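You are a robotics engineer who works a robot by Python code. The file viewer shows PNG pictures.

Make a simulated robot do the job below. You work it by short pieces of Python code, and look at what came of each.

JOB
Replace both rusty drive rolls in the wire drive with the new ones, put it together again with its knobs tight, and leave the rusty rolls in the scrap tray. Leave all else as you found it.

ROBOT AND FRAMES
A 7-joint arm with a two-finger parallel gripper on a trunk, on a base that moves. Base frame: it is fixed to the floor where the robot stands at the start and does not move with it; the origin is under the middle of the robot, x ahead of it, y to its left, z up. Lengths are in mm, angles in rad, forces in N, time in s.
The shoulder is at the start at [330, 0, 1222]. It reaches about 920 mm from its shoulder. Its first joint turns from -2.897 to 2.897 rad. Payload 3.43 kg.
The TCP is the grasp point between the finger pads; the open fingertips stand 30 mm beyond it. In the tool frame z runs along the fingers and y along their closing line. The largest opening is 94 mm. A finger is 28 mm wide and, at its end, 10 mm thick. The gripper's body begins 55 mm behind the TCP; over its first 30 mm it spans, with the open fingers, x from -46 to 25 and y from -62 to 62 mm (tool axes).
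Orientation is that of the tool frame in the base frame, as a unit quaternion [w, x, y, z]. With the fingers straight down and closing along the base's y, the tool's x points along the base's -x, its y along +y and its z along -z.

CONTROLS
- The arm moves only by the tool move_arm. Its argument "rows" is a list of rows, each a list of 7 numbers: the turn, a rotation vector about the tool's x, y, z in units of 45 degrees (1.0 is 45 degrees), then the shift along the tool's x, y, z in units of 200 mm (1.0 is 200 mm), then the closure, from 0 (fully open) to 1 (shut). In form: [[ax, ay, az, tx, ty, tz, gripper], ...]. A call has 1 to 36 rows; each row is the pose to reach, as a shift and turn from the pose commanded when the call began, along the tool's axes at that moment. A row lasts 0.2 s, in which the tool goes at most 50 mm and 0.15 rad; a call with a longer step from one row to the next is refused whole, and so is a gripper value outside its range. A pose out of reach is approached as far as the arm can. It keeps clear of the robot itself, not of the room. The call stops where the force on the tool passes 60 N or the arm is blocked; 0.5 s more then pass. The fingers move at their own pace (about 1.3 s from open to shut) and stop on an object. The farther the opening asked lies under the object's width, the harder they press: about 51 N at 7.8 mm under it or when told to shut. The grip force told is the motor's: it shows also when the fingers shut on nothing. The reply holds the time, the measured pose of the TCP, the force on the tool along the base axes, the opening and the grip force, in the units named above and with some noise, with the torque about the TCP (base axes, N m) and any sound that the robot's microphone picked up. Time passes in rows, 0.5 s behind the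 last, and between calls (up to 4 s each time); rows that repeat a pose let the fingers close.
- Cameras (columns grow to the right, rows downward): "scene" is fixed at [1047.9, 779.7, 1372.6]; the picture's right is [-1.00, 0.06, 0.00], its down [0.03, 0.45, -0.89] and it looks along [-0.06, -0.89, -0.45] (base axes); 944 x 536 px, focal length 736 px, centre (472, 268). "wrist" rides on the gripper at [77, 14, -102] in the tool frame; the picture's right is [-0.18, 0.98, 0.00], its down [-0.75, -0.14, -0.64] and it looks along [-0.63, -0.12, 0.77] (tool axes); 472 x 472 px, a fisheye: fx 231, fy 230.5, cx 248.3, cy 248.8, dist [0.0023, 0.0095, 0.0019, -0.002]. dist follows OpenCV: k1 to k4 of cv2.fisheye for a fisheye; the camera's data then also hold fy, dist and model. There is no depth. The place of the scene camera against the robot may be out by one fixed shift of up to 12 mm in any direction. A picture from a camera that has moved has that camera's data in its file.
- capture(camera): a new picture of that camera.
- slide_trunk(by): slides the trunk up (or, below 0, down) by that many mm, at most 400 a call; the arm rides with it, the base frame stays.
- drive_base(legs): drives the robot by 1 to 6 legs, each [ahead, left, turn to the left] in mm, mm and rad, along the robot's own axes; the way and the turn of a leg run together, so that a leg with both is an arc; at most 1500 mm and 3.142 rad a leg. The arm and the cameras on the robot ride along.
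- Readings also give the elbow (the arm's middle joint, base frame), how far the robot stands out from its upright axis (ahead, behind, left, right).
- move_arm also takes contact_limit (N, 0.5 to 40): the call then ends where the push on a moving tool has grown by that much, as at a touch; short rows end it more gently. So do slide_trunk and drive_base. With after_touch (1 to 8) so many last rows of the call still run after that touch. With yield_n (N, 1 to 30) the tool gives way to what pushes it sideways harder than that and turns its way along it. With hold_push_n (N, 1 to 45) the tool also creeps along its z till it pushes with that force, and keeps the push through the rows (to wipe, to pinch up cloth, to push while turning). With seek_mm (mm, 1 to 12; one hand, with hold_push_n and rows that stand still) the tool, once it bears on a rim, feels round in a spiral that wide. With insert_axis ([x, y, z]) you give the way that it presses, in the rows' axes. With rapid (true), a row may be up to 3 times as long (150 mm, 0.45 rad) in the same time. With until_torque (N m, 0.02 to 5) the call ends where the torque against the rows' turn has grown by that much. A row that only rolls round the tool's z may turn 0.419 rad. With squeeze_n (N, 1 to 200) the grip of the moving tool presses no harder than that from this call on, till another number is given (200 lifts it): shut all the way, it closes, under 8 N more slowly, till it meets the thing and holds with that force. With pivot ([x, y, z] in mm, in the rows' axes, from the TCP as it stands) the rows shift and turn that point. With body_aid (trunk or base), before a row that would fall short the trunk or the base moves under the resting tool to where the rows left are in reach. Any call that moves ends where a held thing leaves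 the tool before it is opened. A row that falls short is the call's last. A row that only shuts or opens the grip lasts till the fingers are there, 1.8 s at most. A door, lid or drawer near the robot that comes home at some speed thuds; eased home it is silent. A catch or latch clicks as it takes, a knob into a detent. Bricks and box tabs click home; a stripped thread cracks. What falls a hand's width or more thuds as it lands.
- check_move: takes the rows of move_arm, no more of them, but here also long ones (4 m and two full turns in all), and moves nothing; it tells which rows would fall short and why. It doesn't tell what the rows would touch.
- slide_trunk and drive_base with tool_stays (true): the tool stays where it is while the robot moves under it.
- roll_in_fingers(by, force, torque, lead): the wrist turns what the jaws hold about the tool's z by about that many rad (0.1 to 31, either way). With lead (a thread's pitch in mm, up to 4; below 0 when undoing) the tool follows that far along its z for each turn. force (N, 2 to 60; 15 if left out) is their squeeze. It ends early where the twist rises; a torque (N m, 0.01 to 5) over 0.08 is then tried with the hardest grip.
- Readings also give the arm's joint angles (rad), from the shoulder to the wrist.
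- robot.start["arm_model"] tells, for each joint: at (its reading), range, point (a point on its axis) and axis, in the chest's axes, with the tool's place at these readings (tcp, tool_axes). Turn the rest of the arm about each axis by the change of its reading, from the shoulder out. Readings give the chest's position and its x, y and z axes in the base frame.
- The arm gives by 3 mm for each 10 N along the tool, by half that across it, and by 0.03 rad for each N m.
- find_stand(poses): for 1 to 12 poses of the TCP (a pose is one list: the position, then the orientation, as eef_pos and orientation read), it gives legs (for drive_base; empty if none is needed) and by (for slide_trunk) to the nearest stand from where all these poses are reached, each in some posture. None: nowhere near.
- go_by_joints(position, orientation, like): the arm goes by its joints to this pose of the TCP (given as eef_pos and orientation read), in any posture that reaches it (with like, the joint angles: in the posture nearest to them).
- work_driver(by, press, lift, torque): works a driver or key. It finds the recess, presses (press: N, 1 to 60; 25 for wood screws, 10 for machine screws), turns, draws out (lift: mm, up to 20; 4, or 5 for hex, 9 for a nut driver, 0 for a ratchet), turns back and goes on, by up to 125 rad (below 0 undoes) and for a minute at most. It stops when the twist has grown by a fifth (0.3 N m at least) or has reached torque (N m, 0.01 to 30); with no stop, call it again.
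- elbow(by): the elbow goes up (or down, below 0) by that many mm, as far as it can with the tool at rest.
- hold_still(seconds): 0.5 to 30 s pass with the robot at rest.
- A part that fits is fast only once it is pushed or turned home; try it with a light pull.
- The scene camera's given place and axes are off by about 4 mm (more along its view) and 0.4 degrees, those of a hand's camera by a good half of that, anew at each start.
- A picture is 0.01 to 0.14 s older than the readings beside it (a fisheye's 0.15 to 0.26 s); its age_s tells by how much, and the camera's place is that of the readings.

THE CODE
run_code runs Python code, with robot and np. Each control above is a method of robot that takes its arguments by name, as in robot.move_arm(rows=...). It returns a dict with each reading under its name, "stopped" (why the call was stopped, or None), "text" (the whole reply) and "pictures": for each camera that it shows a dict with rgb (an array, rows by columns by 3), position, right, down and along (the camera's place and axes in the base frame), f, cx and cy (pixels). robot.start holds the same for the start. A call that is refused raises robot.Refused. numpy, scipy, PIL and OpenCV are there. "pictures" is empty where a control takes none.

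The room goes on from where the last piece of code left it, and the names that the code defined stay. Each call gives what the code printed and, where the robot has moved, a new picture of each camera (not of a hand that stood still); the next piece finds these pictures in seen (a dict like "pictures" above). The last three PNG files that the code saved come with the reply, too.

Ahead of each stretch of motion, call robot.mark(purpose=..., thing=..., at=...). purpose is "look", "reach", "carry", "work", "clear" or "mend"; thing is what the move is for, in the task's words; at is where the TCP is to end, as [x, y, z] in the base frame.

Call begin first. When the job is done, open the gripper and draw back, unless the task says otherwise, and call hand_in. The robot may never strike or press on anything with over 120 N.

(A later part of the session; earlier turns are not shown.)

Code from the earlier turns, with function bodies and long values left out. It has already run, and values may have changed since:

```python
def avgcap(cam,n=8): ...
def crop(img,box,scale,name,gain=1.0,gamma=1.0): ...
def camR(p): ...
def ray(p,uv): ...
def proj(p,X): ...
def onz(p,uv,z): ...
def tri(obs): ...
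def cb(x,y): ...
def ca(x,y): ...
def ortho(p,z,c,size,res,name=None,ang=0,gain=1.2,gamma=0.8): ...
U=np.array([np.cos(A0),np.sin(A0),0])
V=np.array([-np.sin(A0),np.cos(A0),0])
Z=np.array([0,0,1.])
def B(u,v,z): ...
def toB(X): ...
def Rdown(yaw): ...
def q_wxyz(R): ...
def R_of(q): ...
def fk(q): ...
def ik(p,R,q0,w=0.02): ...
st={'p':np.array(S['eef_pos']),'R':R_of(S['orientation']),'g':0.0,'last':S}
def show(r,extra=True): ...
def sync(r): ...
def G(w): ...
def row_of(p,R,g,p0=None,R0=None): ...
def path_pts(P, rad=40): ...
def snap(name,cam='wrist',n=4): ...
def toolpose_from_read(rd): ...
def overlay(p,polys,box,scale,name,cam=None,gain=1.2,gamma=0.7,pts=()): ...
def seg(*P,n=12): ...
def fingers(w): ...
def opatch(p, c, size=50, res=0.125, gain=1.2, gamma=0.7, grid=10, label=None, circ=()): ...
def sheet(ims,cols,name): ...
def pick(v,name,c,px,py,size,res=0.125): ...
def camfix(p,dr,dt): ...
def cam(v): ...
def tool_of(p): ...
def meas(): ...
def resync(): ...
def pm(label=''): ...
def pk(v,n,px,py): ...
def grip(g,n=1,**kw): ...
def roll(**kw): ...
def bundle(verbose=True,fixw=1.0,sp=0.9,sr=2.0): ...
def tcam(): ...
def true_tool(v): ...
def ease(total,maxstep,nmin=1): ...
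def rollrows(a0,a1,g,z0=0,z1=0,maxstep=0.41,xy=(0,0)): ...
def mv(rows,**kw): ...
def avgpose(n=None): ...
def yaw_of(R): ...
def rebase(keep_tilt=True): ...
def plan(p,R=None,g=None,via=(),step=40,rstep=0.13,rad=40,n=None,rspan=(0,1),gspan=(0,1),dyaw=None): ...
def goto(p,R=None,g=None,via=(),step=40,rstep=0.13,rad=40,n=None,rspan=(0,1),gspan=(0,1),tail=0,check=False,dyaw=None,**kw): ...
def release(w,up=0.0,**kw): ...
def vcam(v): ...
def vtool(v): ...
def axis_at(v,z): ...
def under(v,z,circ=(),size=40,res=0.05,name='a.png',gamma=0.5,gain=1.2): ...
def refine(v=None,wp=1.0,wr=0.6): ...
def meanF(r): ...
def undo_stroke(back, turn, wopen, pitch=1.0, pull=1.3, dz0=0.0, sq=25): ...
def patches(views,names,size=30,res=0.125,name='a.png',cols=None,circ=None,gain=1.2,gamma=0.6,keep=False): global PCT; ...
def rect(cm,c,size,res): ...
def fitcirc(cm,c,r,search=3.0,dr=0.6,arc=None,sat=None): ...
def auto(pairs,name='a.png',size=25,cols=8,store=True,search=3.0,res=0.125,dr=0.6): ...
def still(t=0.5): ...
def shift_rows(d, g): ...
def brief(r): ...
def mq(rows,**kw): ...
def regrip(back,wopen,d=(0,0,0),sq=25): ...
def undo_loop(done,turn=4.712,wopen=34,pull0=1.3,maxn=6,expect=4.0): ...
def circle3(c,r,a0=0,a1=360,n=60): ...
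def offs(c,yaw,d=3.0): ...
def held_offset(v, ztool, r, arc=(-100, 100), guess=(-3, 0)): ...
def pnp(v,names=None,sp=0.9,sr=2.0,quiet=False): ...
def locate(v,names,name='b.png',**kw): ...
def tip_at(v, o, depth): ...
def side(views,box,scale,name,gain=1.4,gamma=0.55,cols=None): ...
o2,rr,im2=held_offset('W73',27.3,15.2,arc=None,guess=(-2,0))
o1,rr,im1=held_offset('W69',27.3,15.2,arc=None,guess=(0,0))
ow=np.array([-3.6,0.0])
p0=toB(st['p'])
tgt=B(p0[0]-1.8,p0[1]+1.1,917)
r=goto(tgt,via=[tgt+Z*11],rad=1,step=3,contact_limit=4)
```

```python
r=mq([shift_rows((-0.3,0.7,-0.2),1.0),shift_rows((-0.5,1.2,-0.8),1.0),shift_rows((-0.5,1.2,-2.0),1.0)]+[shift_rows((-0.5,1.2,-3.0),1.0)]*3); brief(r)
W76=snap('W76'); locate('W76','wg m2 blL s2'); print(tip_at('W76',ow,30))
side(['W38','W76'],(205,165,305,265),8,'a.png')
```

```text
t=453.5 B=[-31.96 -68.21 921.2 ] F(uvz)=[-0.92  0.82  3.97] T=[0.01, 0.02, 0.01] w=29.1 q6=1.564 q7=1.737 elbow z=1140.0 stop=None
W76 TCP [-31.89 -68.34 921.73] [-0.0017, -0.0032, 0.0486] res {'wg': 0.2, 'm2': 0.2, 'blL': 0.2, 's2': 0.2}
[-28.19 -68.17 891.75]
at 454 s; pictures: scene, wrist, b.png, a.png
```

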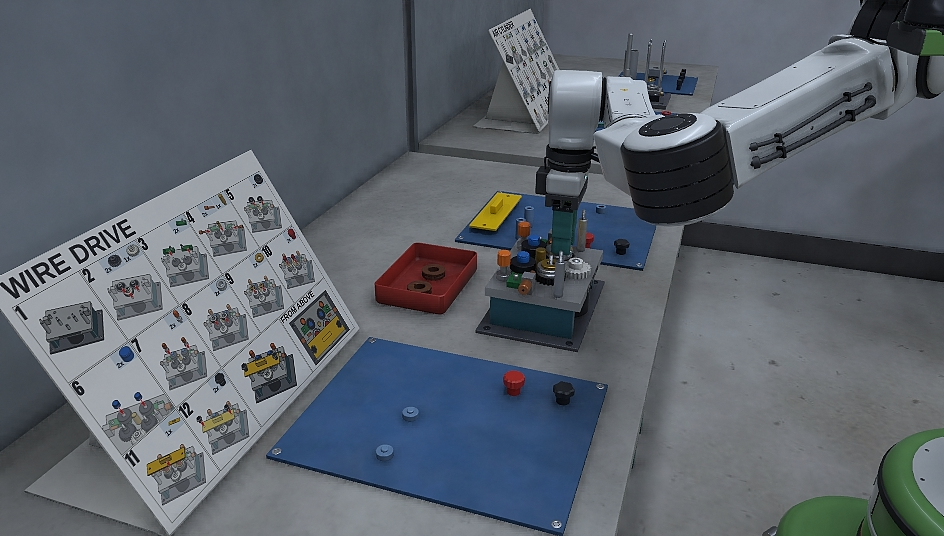

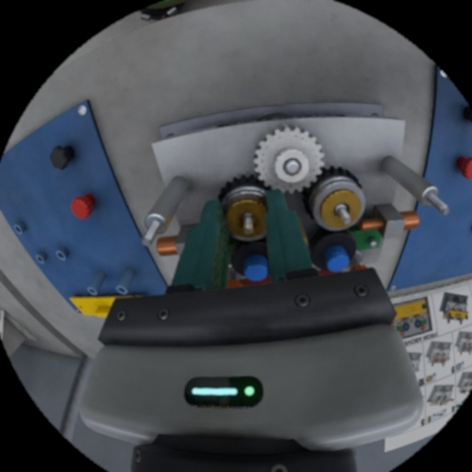

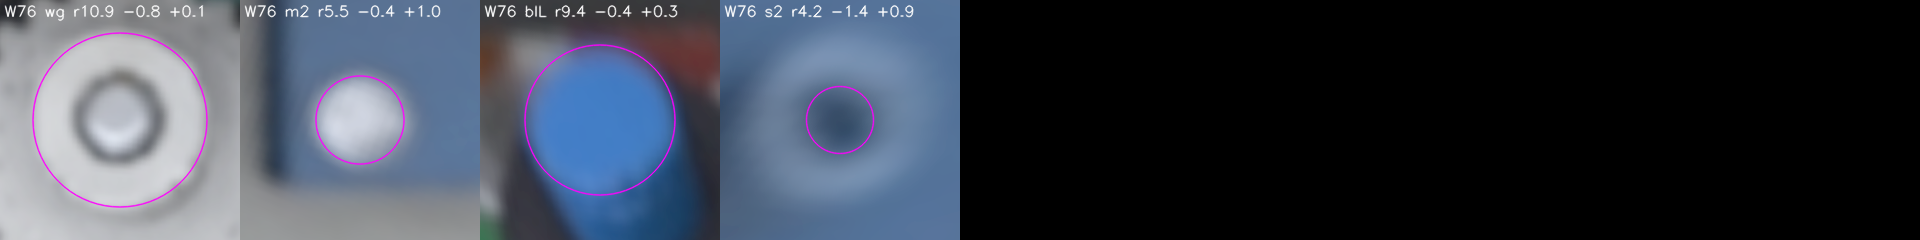

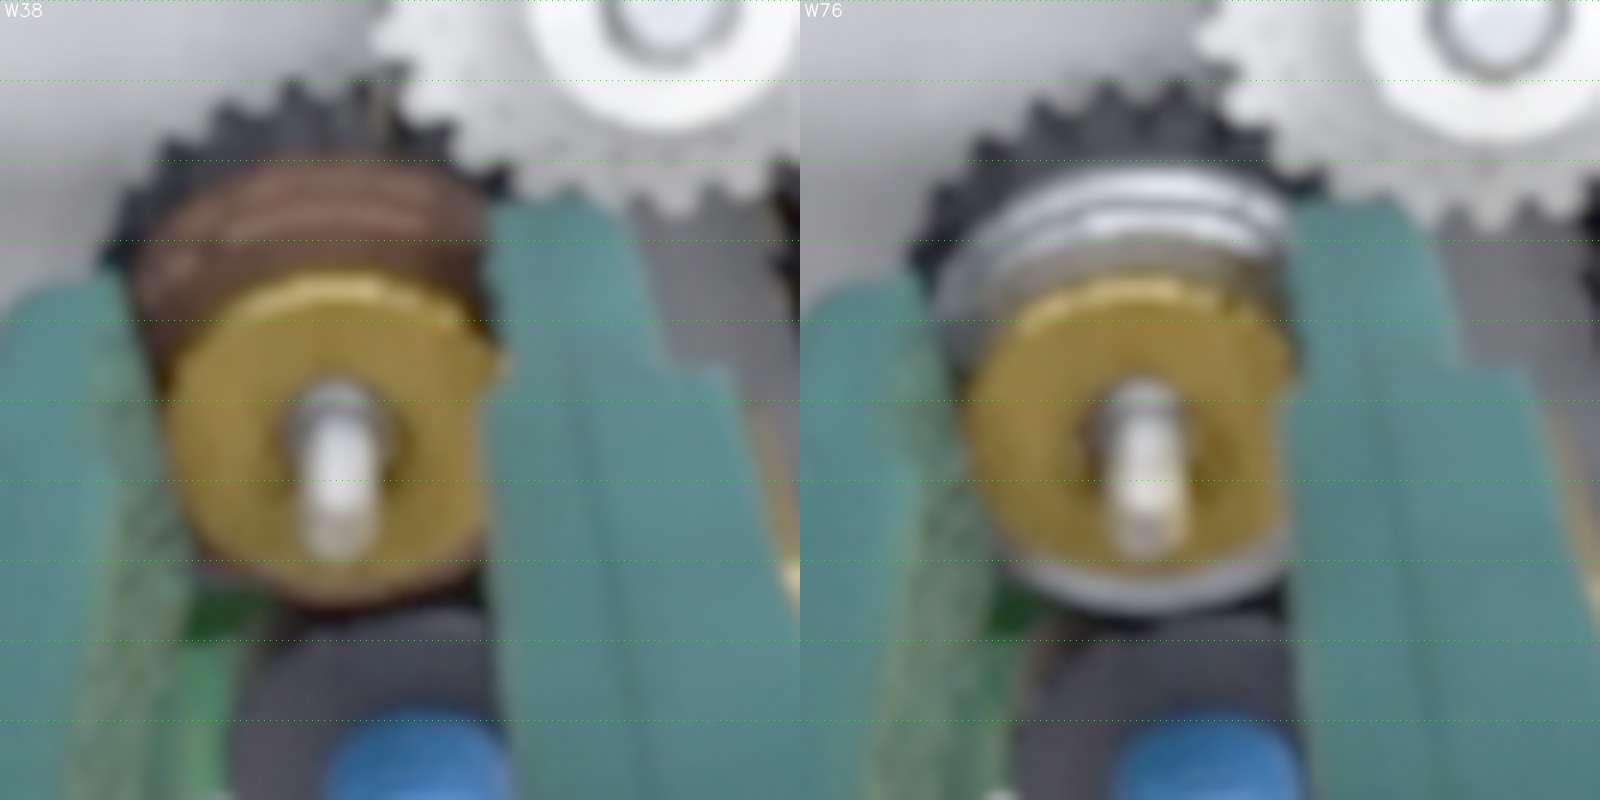

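```python
robot.mark(purpose='clear',thing='right brass washer',at=st['p'].tolist())
r=mv([shift_rows((0,0,1.2),1.0),shift_rows((0,0,1.2),G(36))])
W77=snap('W77'); refine('W77',wp=0.5,wr=0.3); p0=toB(st['p'])
cs=[fitcirc(vcam(v),(-35,-262,829.3),12.7)[:2] for v in ('W40','W71','W72')]; print(cs)
c0=np.mean([c[0] for c in cs],0)
robot.mark(purpose='reach',thing='right red knob',at=B(c0[0],c0[1],847.5).tolist())
r=goto(B(c0[0],c0[1],866),Rdown(2.1),via=[B(p0[0],p0[1],995),B(c0[0],c0[1],995)],rad=48,tail=3,rspan=(0.1,0.95))
W78=snap('W78'); under('W78',829.3,(12.8,),40,0.06,gamma=0.7);
c,rr,_=fitcirc(vcam('W78'),c0,12.8,arc=(np.degrees(2.1)-100,np.degrees(2.1)+100),dr=0.15); d=c-axis_at('W78',829.3); print(c,rr,d)
```

```text
t=454.5 B=[-32.9  -68.82 922.8 ] rot=[-0.001, -0.004, 0.046] F=[0.3, -0.4, 0.4] T=[0.0, 0.03, -0.01] w=36.1 gf=0.1 stop=None
    joint angles: [-0.599, 1.346, 1.798, 2.323, 1.892, 1.562, 1.737]
    joints allow a turn about the tool's z of: [1.396, -4.887]
[(array([ -36.19, -263.33,  829.3 ]), np.float64(13.433878742609355)), (array([ -36.18, -262.56,  829.3 ]), np.float64(13.49270290599868)), (array([ -36.4 , -263.36,  829.3 ]), np.float64(13.55117973204132))]
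t=459.4 B=[ -33.86 -262.26  865.7 ] rot=[-0.003, -0.002, 2.101] F=[-0.7, -0.8, -0.4] T=[-0.02, 0.01, 0.02] w=36.1 gf=0.0 stop=None
    mean force: [-0.08, 0.04, -0.03]
    joint angles: [-0.086, 1.133, 1.759, 2.075, 2.044, 1.63, -0.585]
    joints allow a turn about the tool's z of: [3.84, -2.618]
    err [ 1.04  0.76 -1.35]
W78 axis at [ -35.21 -262.22  829.3 ] TCP [ -35.21 -262.32  864.65]
[ -35.52 -263.04  829.3 ] 12.858463767141386 [-0.31 -0.82 -0.  ]
at 459 s; pictures: scene, wrist, a.png
```

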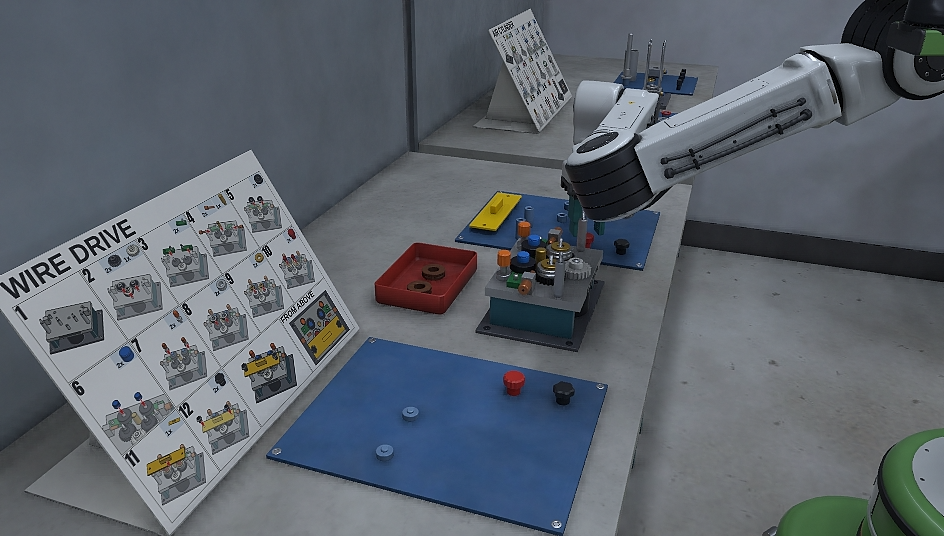

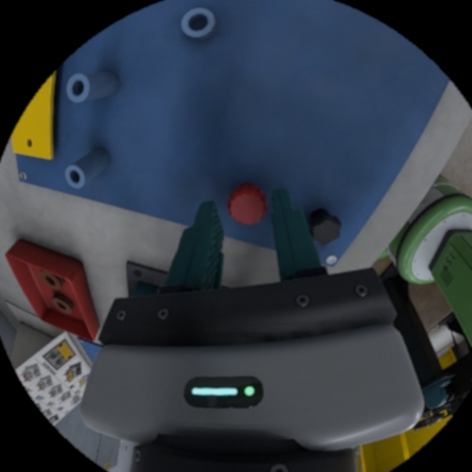

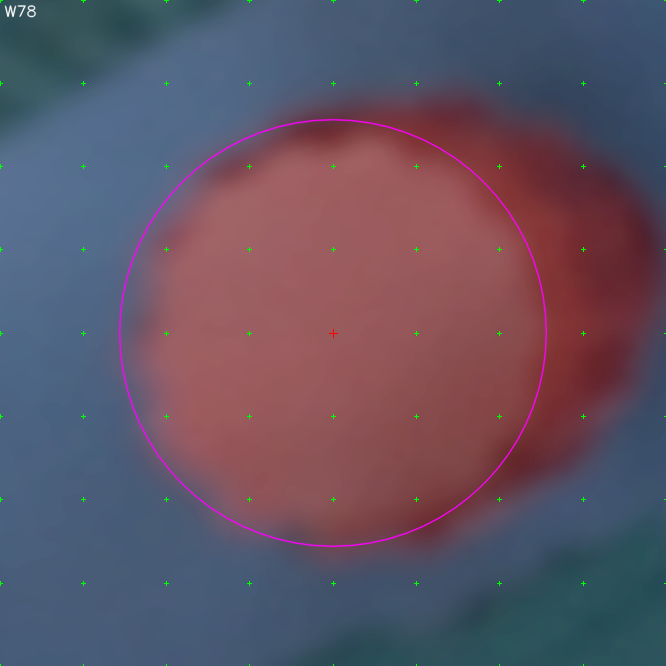

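```python
print(toB(r['elbow']))
r=robot.elbow(by=100); st['last']=r; show(r); print(toB(r['elbow']))
refine(None,wp=0.5,wr=0.3); p0=toB(st['p'])
tgt=B(-35.7,-263.0,847.5)
r=goto(tgt,Rdown(2.1),step=9,tail=2)
W79=snap('W79'); under('W79',829.3,(12.8,),40,0.06,gamma=0.7);
c,rr,_=fitcirc(vcam('W79'),c0,12.8,arc=(np.degrees(2.1)-100,np.degrees(2.1)+100),dr=0.15); d=c-axis_at('W79',829.3); print(c,rr,d)
```

```text
[-117.12   71.45 1065.9 ]
t=460.6 B=[ -34.03 -262.11  865.7 ] rot=[-0.003, -0.002, 2.101] F=[0.0, -0.4, 0.9] T=[-0.01, 0.01, 0.0] w=36.1 gf=0.0 stop=None
    joint angles: [-0.016, 1.435, 1.962, 2.087, 1.892, 1.309, -0.709]
[ -76.26   65.99 1166.8 ]
t=461.5 B=[ -35.06 -264.06  845.9 ] rot=[-0.003, -0.002, 2.101] F=[0.2, -0.7, -1.0] T=[-0.05, -0.02, -0.02] w=36.1 gf=0.0 stop=None
    mean force: [-0.17, -0.38, 0.1]
    joint angles: [-0.003, 1.403, 1.991, 2.059, 1.929, 1.292, -0.707]
    joints allow a turn about the tool's z of: [3.84, -2.618]
    err [-0.22 -1.36 -1.37]
W79 axis at [ -35.9  -264.29  829.3 ] TCP [ -35.92 -264.36  846.13]
[ -35.03 -263.63  829.3 ] 12.845610592614126 [ 0.87  0.65 -0.  ]
at 462 s; pictures: scene, wrist, a.png
```

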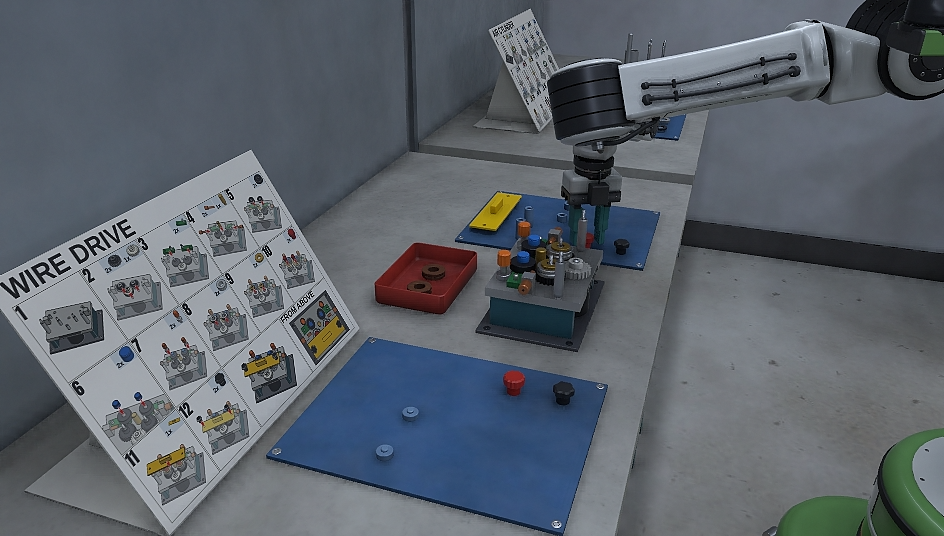

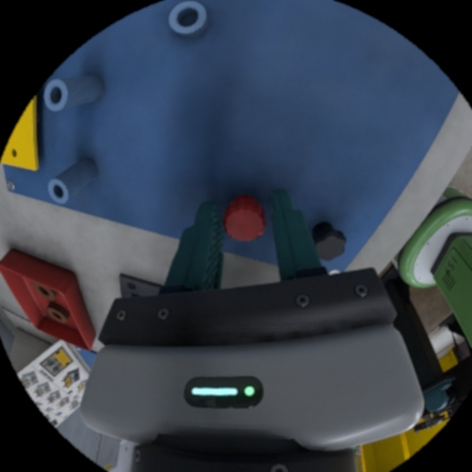

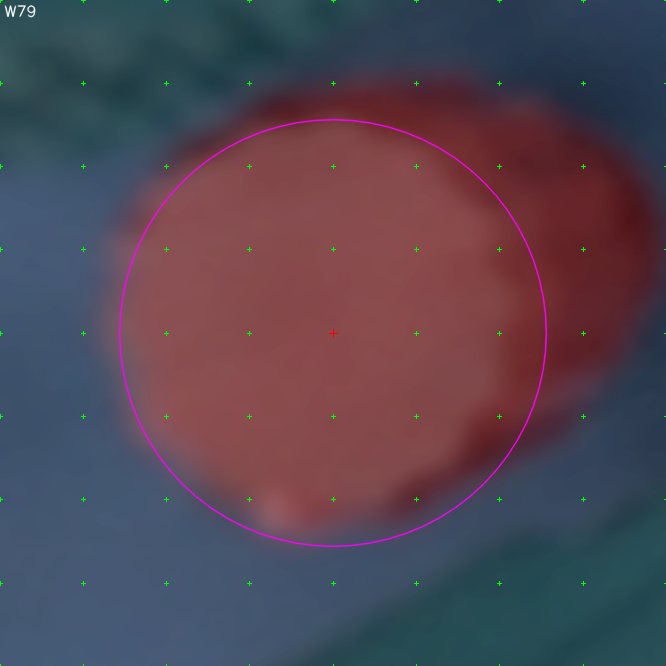

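```python
r=mq([shift_rows((0.7,0.5,0.5),st['g']),shift_rows((0.7,0.5,0.5),1.0)],squeeze_n=30); brief(r)
W80=snap('W80'); zg=vtool('W80')[0][2]; print(zg)
assert 24.5<r['gripper_width']<27
refine('W80',wp=0.6,wr=0.3); p0=toB(st['p'])
robot.mark(purpose='carry',thing='right red knob',at=B(-28,-67.8,940).tolist())
r=goto(B(-28.1,-67.8,958),dyaw=4.35-yaw_of(st['R']),via=[B(p0[0],p0[1],1010),B(-28.1,-67.8,1010)],rad=45,tail=3,rspan=(0.05,0.92))
W81=snap('W81'); o2,rr,im2=held_offset('W81',zg-829.3,12.8,arc=(-60,60),guess=(0,0)); print(o2,rr,'far',o2[0]-rr)
o1,rr,im1=held_offset('W80',zg-829.3,12.8,arc=(-60,60),guess=(0,0)); print(o1,rr,'far',o1[0]-rr); sheet([im1,im2],2,'a.png')
locate('W81','wg blL blR br orR t1 t2 n1'); print(tip_at('W81',(0,0),zg-805.3))
```

```text
t=462.6 B=[ -34.07 -263.32  847.8 ] F(uvz)=[-0.48 -0.42  1.5 ] T=[0.03, 0.0, -0.02] w=25.8 q6=1.293 q7=-0.703 elbow z=1157.2 stop=None
848.1140102898427
t=467.9 B=[-26.16 -66.54 958.5 ] rot=[-0.003, -0.004, -1.936] F=[-0.4, 1.2, -0.4] T=[0.04, 0.01, -0.04] w=25.7 gf=26.6 stop=None
    mean force: [-0.29, 0.04, -0.27]
    joint angles: [-0.574, 1.518, 1.772, 2.335, 1.747, 1.461, -2.59]
    joints allow a turn about the tool's z of: [5.585, -0.349]
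    err [1.86 0.6  0.31]
[1.25 0.12] 12.151228921731686 far -10.899452228948718
[-1.44  0.05] 12.557382180326298 far -13.992899763404239
W81 TCP [-25.96 -67.33 958.74] [-0.0052, -0.0019, -1.933] res {'wg': 0.1, 'blL': 0.2, 'blR': 0.5, 'br': 0.3, 'orR': 0.0, 't1': 0.1, 't2': 0.2, 'n1': 0.1}
[-26.   -67.53 915.92]
at 468 s; pictures: scene, wrist, a.png, b.png
```

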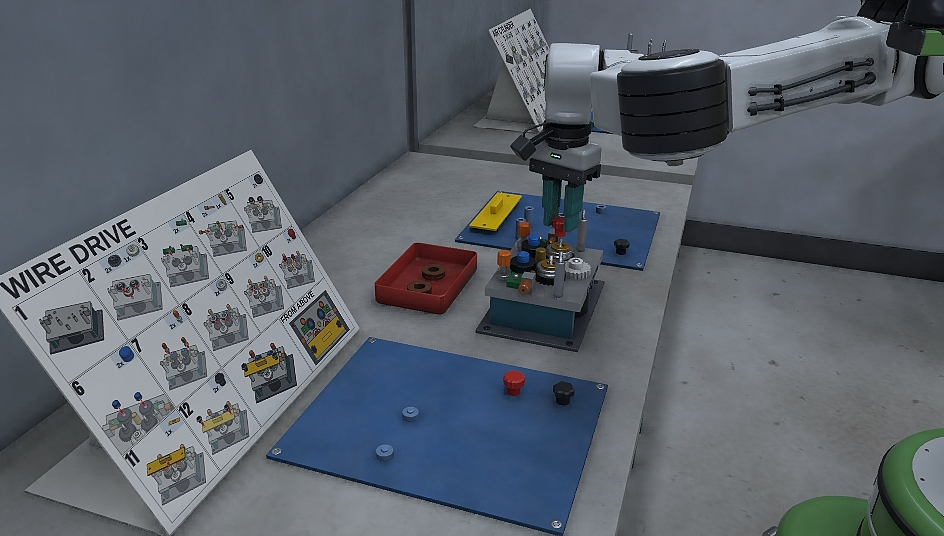

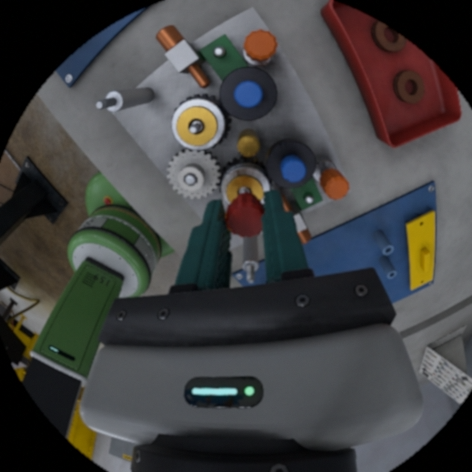

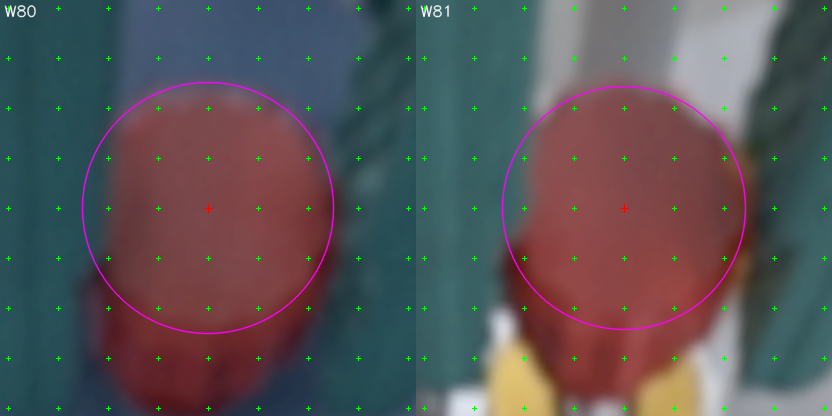

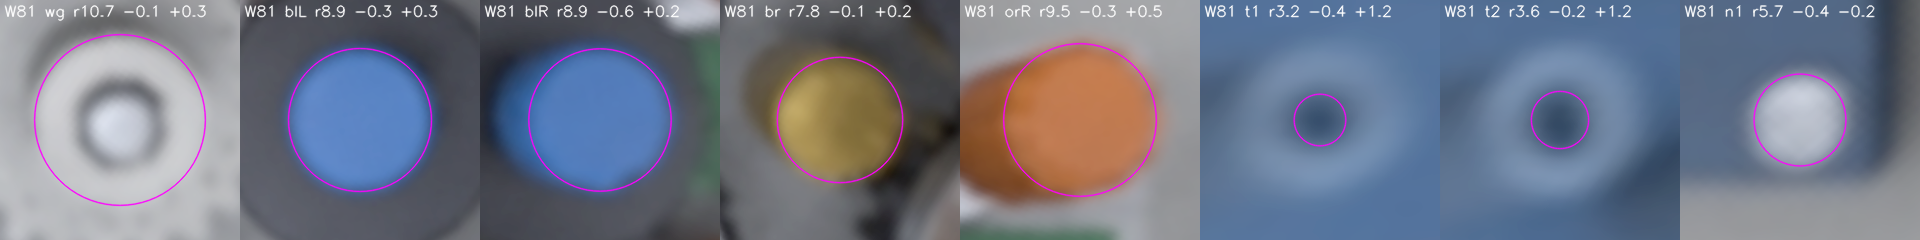

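```python
side(['W25','W80','W81'],(205,170,285,250),7,'a.png',1.5,0.6)
P81=snap('P81','scene',8)
cs=[]
tp,tR=vtool('W81')
def tcirc(v,o,depth,r,a0=0,a1=360):
    p,R=vtool(v); t=np.radians(np.linspace(a0,a1,50)); return p+R.apply(np.c_[o[0]+r*np.cos(t),o[1]+r*np.sin(t),np.full(50,depth)])
overlay(P81,[tcirc('W81',(0,0),18.8,13),tcirc('W81',(0,0),42.8,8.5),circle3((-28.1,-67.8,907.5),3),circle3((-28.1,-67.8,894),15)],(535,200,595,260),16,'b.png',cam=vcam('P81'),gamma=0.6);
```

```text
at 468 s; pictures: a.png, b.png
```

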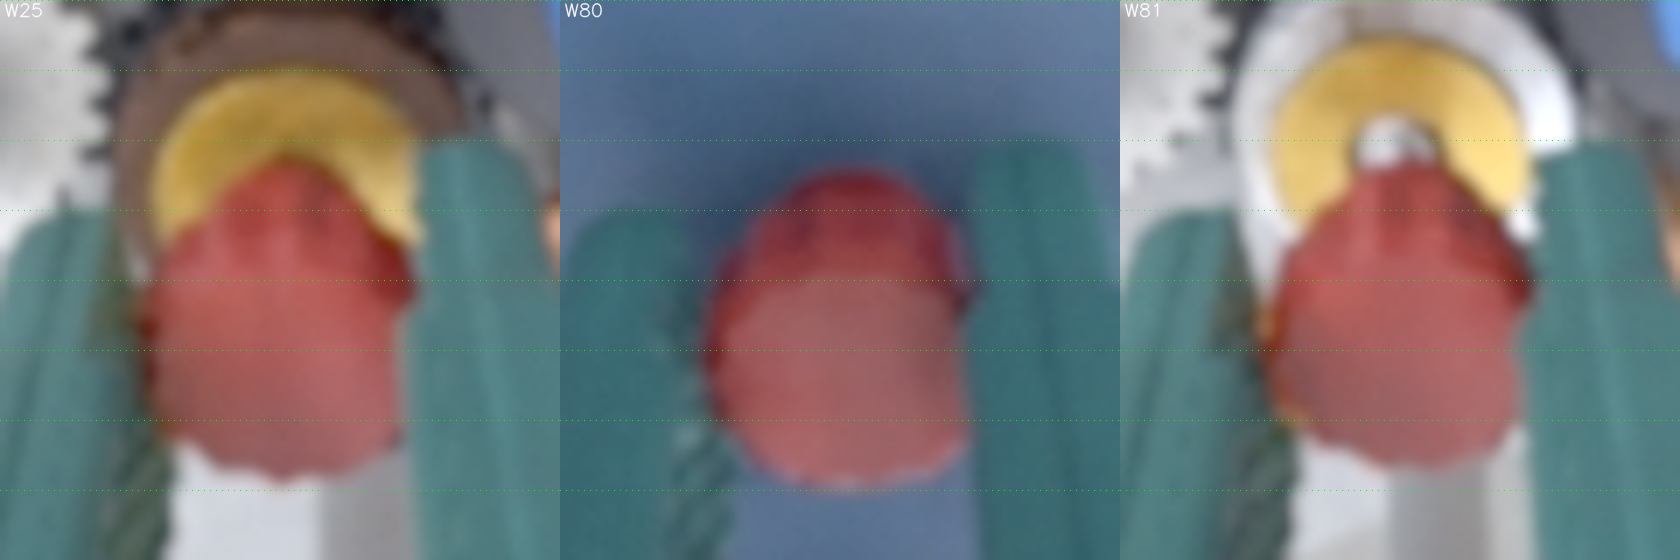

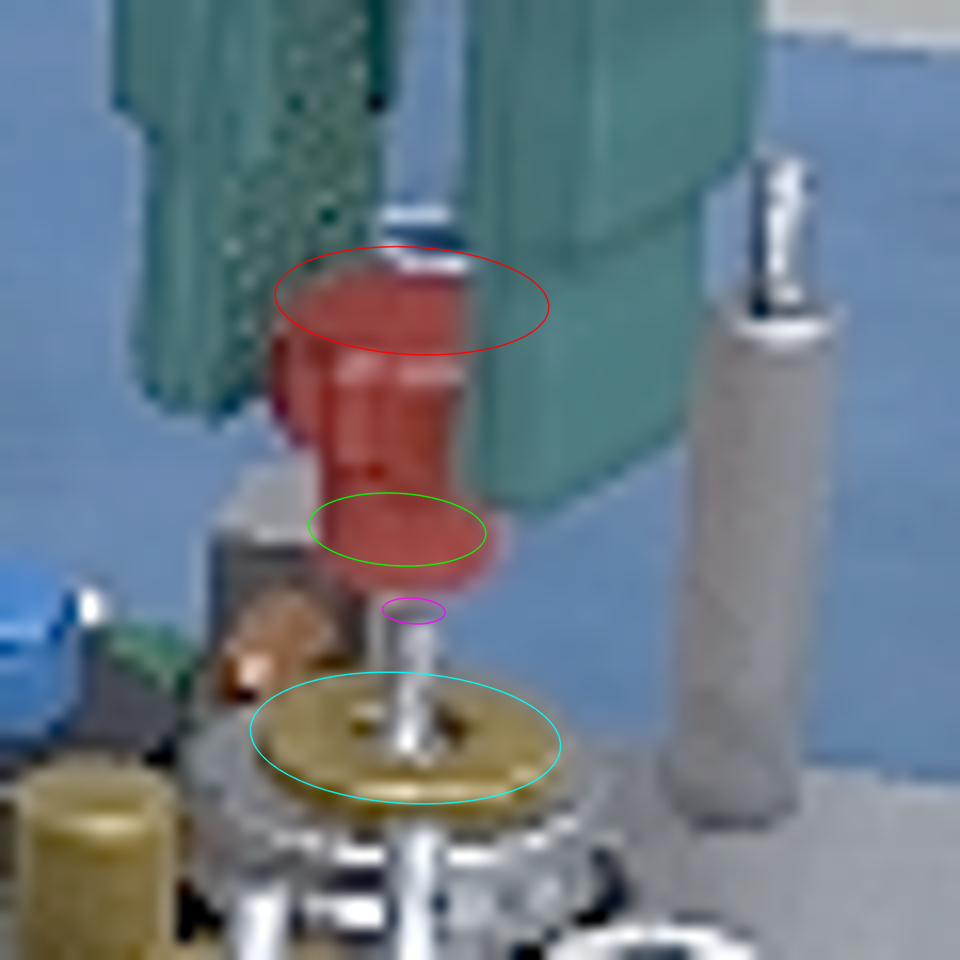

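```python
refine('W81',wr=0.4); p0=toB(st['p'])
robot.mark(purpose='work',thing='right red knob',at=B(-28,-67.8,940).tolist())
tgt=B(p0[0]-1.5,p0[1]-0.1,939)
r=goto(tgt,Rdown(4.35),via=[tgt+Z*17.5],rad=1,step=3,contact_limit=3.5,rspan=(0,0.2))
W82=snap('W82'); locate('W82','wg blL blR br orR t1 t2 n1'); side(['W25','W81','W82'],(205,170,285,250),7,'a.png',1.5,0.6)
```

```text
t=470.0 B=[-27.44 -66.32 944.3 ] rot=[-0.003, -0.004, -1.934] F=[3.0, -0.4, 1.4] T=[0.03, -0.03, -0.03] w=25.7 gf=26.9 stop=stopped in row 8: the force on the tool changed by as much as was asked; the commanded pose now lies on the row's line, as far along as the tool got
    joint angles: [-0.574, 1.499, 1.805, 2.33, 1.785, 1.449, -2.592]
    joints allow a turn about the tool's z of: [5.585, -0.349]
    stopped in row 8: the force on the tool changed by as much as was asked; the commanded pose now lies on the row's line, as far along as the tool got
    err [-0.46  0.58  5.57]
W82 TCP [-27.84 -67.26 945.04] [-0.0027, -0.004, -1.932] res {'wg': 0.3, 'blL': 0.3, 'blR': 0.0, 'br': 0.3, 'orR': 0.2, 't1': 0.1, 't2': 0.1, 'n1': 0.2}
at 470 s; pictures: scene, wrist, b.png, a.png
```

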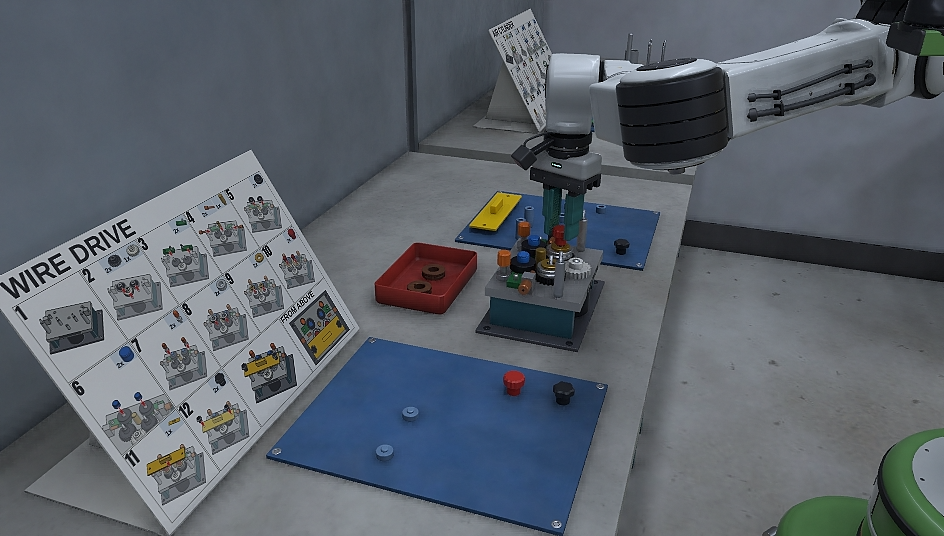

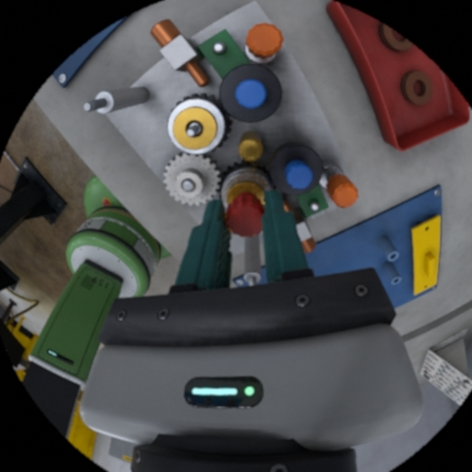

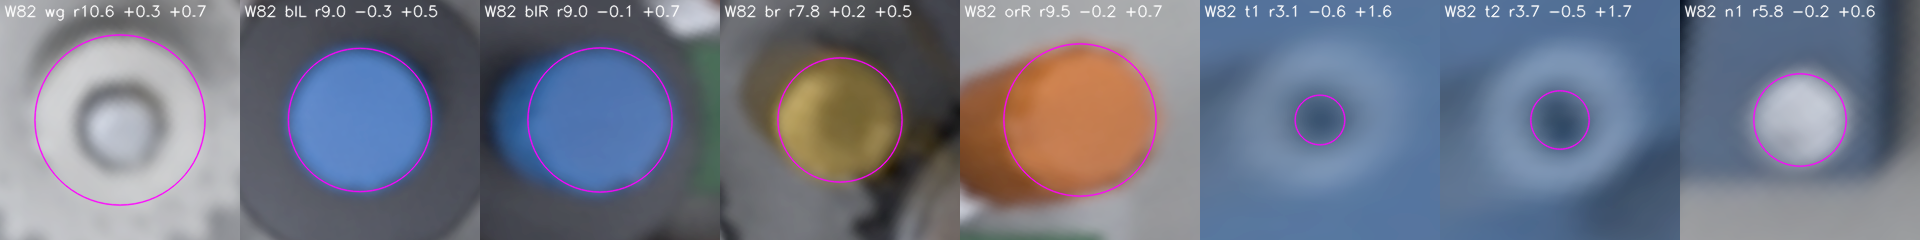

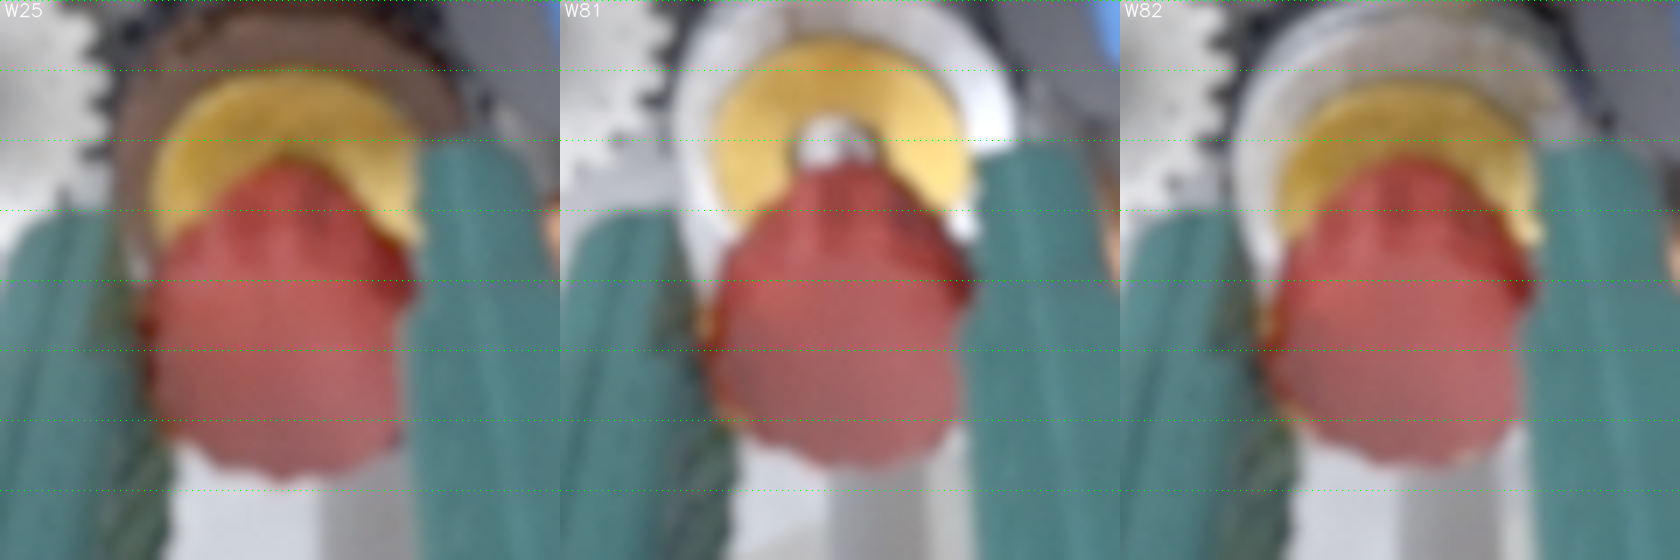

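```python
def do_stroke(turn,push=1.2,maxstep=0.41,tail=2,**kw):
    rows=[[0,0,0,0,0,push*0.7/200,1.0]] if push else []
    rows+=rollrows(0,turn,1.0,push*0.7,push+turn/2/np.pi,maxstep); rows+=[rows[-1]]*tail
    r=mq(rows,**kw); brief(r); return r
r=do_stroke(5.236,push=1.6,until_torque=0.25)
W83=snap('W83'); pm()
if not r['stopped']:
    r=mq([[0,0,0,0,0,-2/200,1.0]]+[[0,0,0,0,0,-3.3/200,1.0]]*3); brief(r); pm()
```

```text
t=473.6 B=[-27.99 -67.85 943.4 ] F(uvz)=[3.86 2.09 3.43] T=[-0.06, 0.1, 0.03] w=25.7 q6=1.089 q7=2.581 elbow z=1305.8 stop=None
   cam-based TCP  [-28.01 -67.74 944.45] [-0.0018, -0.0034, -0.8848]
  t=474.5 B=[-27.99 -67.85 943.4 ] F(uvz)=[ 6.32  1.22 -4.47] T=[-0.06, -0.17, 0.0] w=25.7 q6=1.089 q7=2.581 elbow z=1305.8 stop=None
   cam-based TCP  [-27.96 -67.73 944.55] [-0.0018, -0.0035, -0.8856]
at 475 s; pictures: scene, wrist
```

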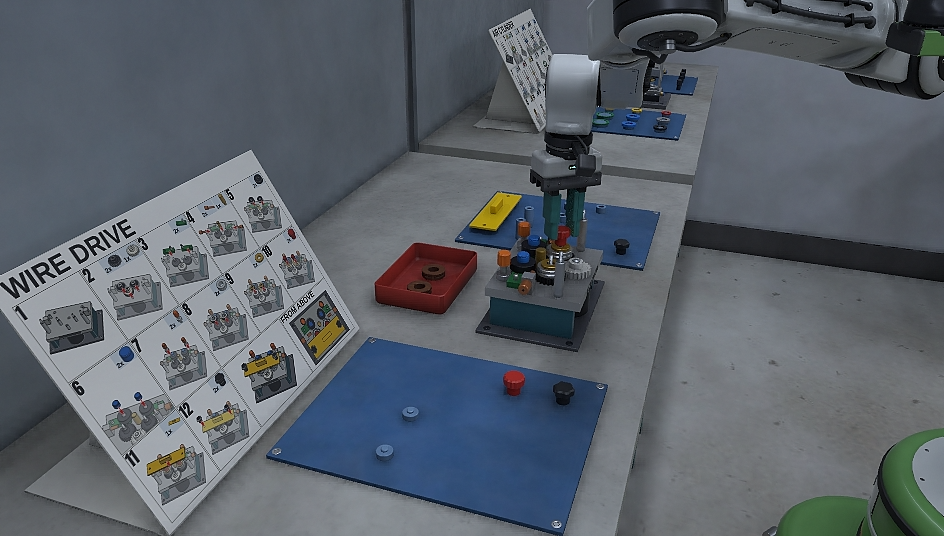

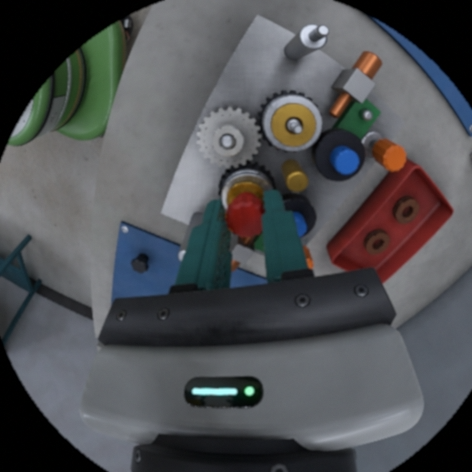

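```python
def run_down(n,dz_first,turn=5.236,wopen=34,push=0.5):
    dz=dz_first
    for i in range(n):
        F=meanF(st['last']); d=np.clip(np.array([F@U,F@V])*0.08,-0.6,0.6)
        r=regrip(-turn,wopen,(d[0],d[1],dz),sq=25)
        if r['stopped']: show(r); return r
        r=do_stroke(turn,push=push,until_torque=0.15); dz=push
        if r['stopped']: return r
    return r
r=run_down(3,-4.8)
W84=snap('W84'); P84=snap('P84','scene',6); side(['P20','P84'],(535,215,595,270),12,'a.png',1.3,0.6)
```

```text
t=482.8 B=[-27.45 -67.08 939.8 ] F(uvz)=[ 5.2  -1.12  0.38] T=[-0.14, 0.03, 0.01] w=25.5 q6=1.079 q7=2.587 elbow z=1303.5 stop=None
  t=491.7 B=[-28.37 -66.7  939.5 ] F(uvz)=[-2.84 -0.36  1.45] T=[0.0, -0.15, -0.01] w=25.5 q6=1.08 q7=2.594 elbow z=1305.2 stop=None
  t=500.4 B=[-27.73 -67.2  939.2 ] F(uvz)=[ 1.28 -0.19  0.03] T=[-0.01, -0.04, 0.0] w=25.7 q6=1.073 q7=2.588 elbow z=1304.3 stop=None
at 500 s; pictures: scene, wrist, a.png
```

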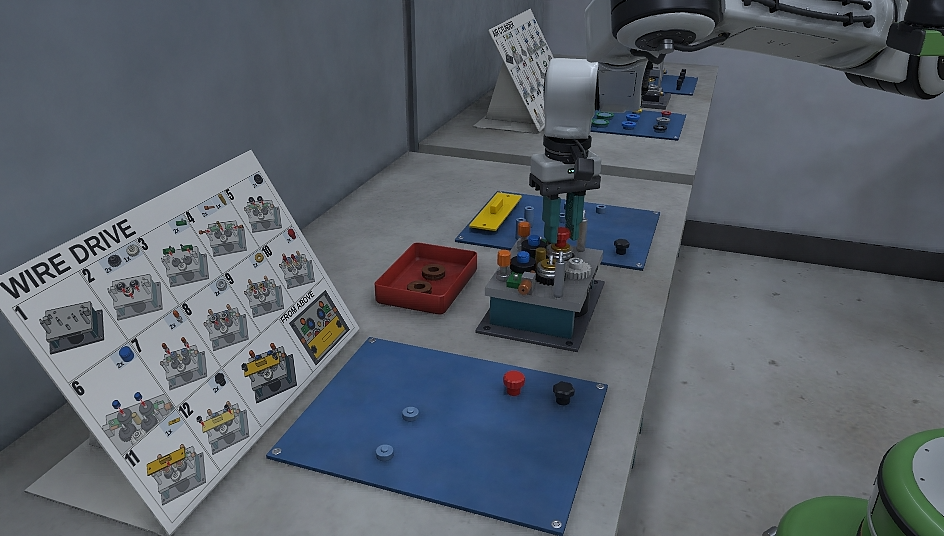

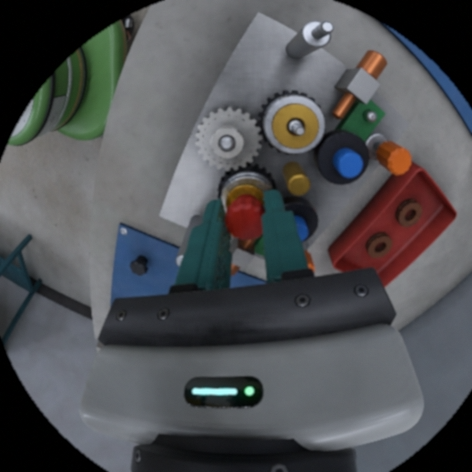

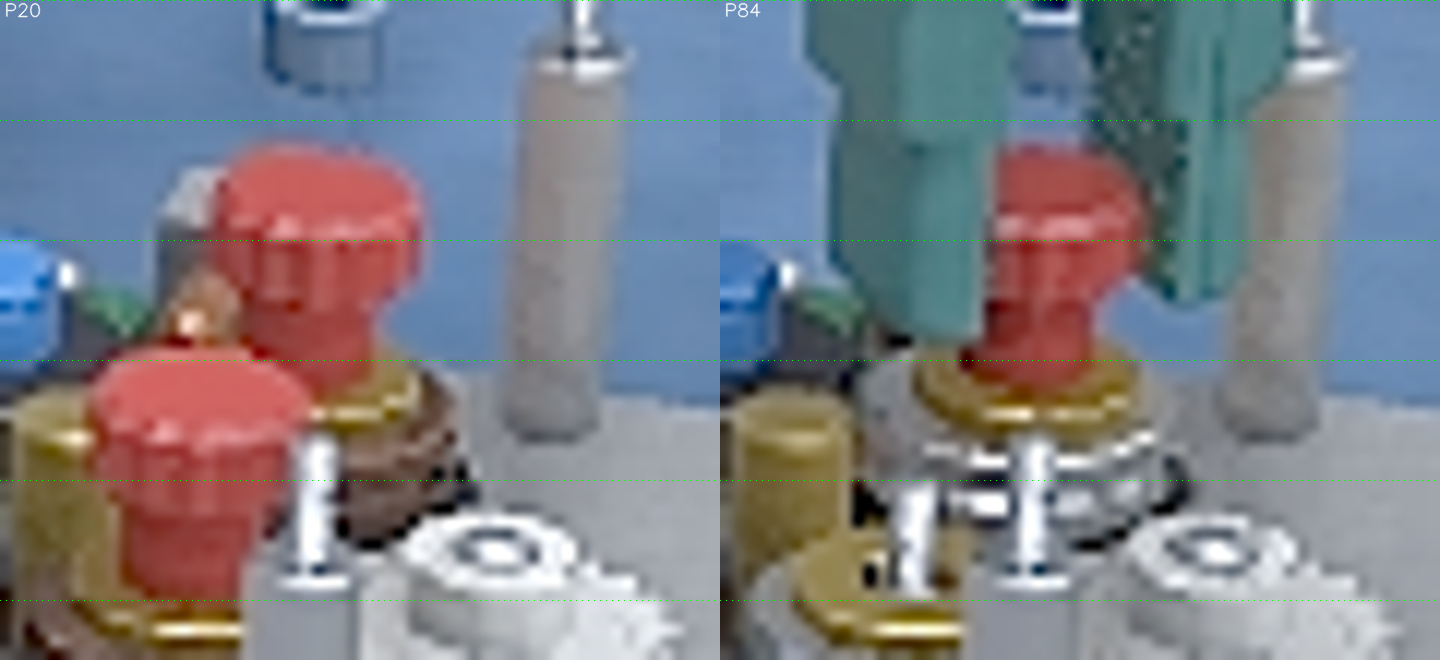

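```python
def final_stroke(turn=5.236,wopen=34,dz=0.0,tq=0.1,step=0.25):
    F=meanF(st['last']); d=np.clip(np.array([F@U,F@V])*0.08,-0.6,0.6)
    r=regrip(-turn,wopen,(d[0],d[1],dz),sq=40); q0=r['joint angles'][6]
    r=do_stroke(turn,push=0.0,maxstep=step,tail=0,until_torque=tq); print('turned',r['joint angles'][6]-q0); return r
r=final_stroke()
print(r['text'])
```

```text
t=509.6 B=[-27.23 -67.86 938.4 ] F(uvz)=[0.12 0.48 0.8 ] T=[0.0, 0.01, -0.06] w=25.6 q6=1.145 q7=1.347 elbow z=1285.1 stop=stopped in row 18: the torque grew by the amount asked; the commanded pose is now the measured one
turned 3.939
clock: 509.6
eef_pos: [848.7, -232.1, 938.4]
orientation: [0.0, 0.018, 1.0, 0.0]
ft_force: [0.3, 0.4, 0.8]
torque: [0.0, 0.01, -0.06]
gripper_width: 25.6
finger_force: 39.1
joint angles: [-0.49, 1.752, 1.986, 2.325, 1.728, 1.145, 1.347]
elbow: [828.8, 81.2, 1285.1]
joints allow a turn about the tool's z of: [1.571, -4.363]
trunk travel left (down, up): [-427.0, 183.0]
robot x, y, heading: [155.5, -59.9, 0.002]
stands out: [740.0, 450.0, 339.0, 335.0]
chest position: [486.5, -60.6, 1232.1]
chest axes: [[1.0, -0.0019, -0.0002], [0.0019, 1.0, 0.0], [0.0002, 0.0, 1.0]]
stopped in row 18: the torque grew by the amount asked; the commanded pose is now the measured one
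at 510 s; pictures: scene, wrist
```

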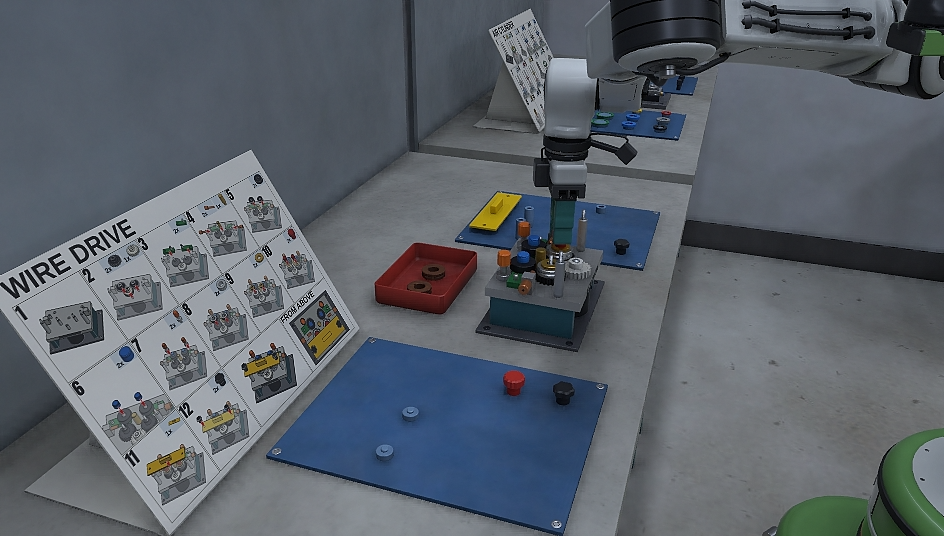

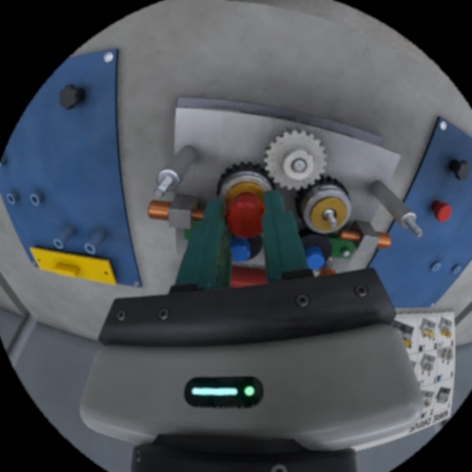

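```python
def nudge(a,n=2,**kw):
    q0=yaw_of(meas()[1])
    rows=[[0,0,a*(i+1)/n/(np.pi/4),0,0,0,1.0] for i in range(n)]
    r=mq(rows,**kw); brief(r); print('   turned',round(float(((q0-yaw_of(meas()[1]))+np.pi)%(2*np.pi)-np.pi),3)); return r
W85=snap('W85')
r=nudge(0.08,3,until_torque=0.3)
if not r['stopped'] and r['torque'][2]<0.2: r=nudge(0.1,3,until_torque=0.25)
W86=snap('W86')
```

```text
t=510.5 B=[-27.23 -67.86 938.4 ] F(uvz)=[-0.55 -0.77  0.8 ] T=[-0.04, -0.01, 0.1] w=25.6 q6=1.141 q7=1.419 elbow z=1286.1 stop=None
   turned 0.071
  t=511.4 B=[-27.19 -67.95 938.4 ] F(uvz)=[-0.43 -1.05  0.5 ] T=[0.0, -0.03, 0.13] w=25.6 q6=1.134 q7=1.518 elbow z=1286.7 stop=None
   turned 0.101
at 511 s; pictures: scene, wrist
```

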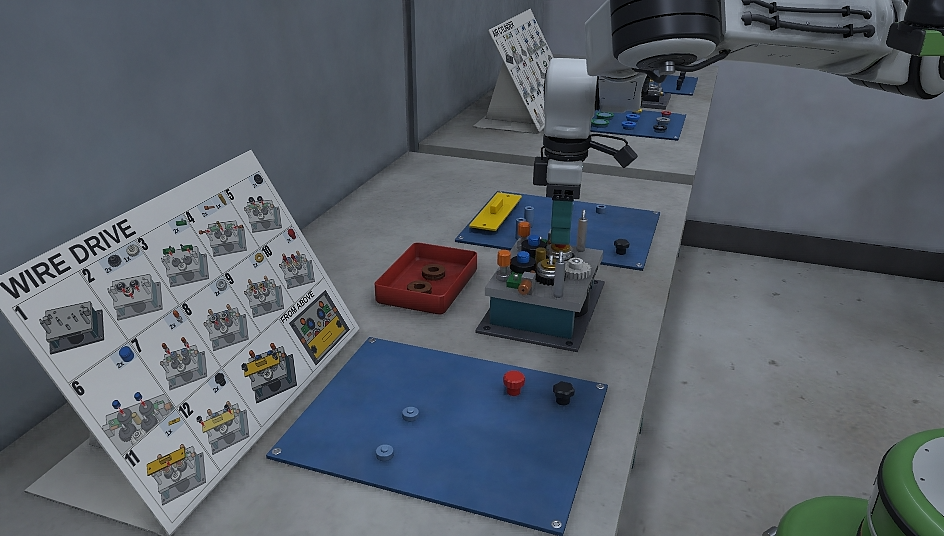

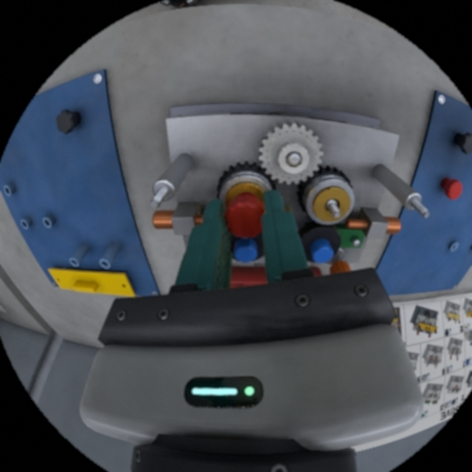

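```python
robot.mark(purpose='work',thing='right red knob (tighten)',at=st['p'].tolist())
snap('W87')
r=nudge(0.30,4,until_torque=0.2)
snap('W88')
side(['W87','W88'],(130,120,370,360),2.5,'a.png')
```

```text
t=512.7 B=[-27.17 -68.26 938.4 ] F(uvz)=[-0.04 -3.27  1.5 ] T=[0.02, 0.01, 0.17] w=25.6 q6=1.115 q7=1.815 elbow z=1294.5 stop=None
   turned 0.3
at 513 s; pictures: scene, wrist, a.png
```

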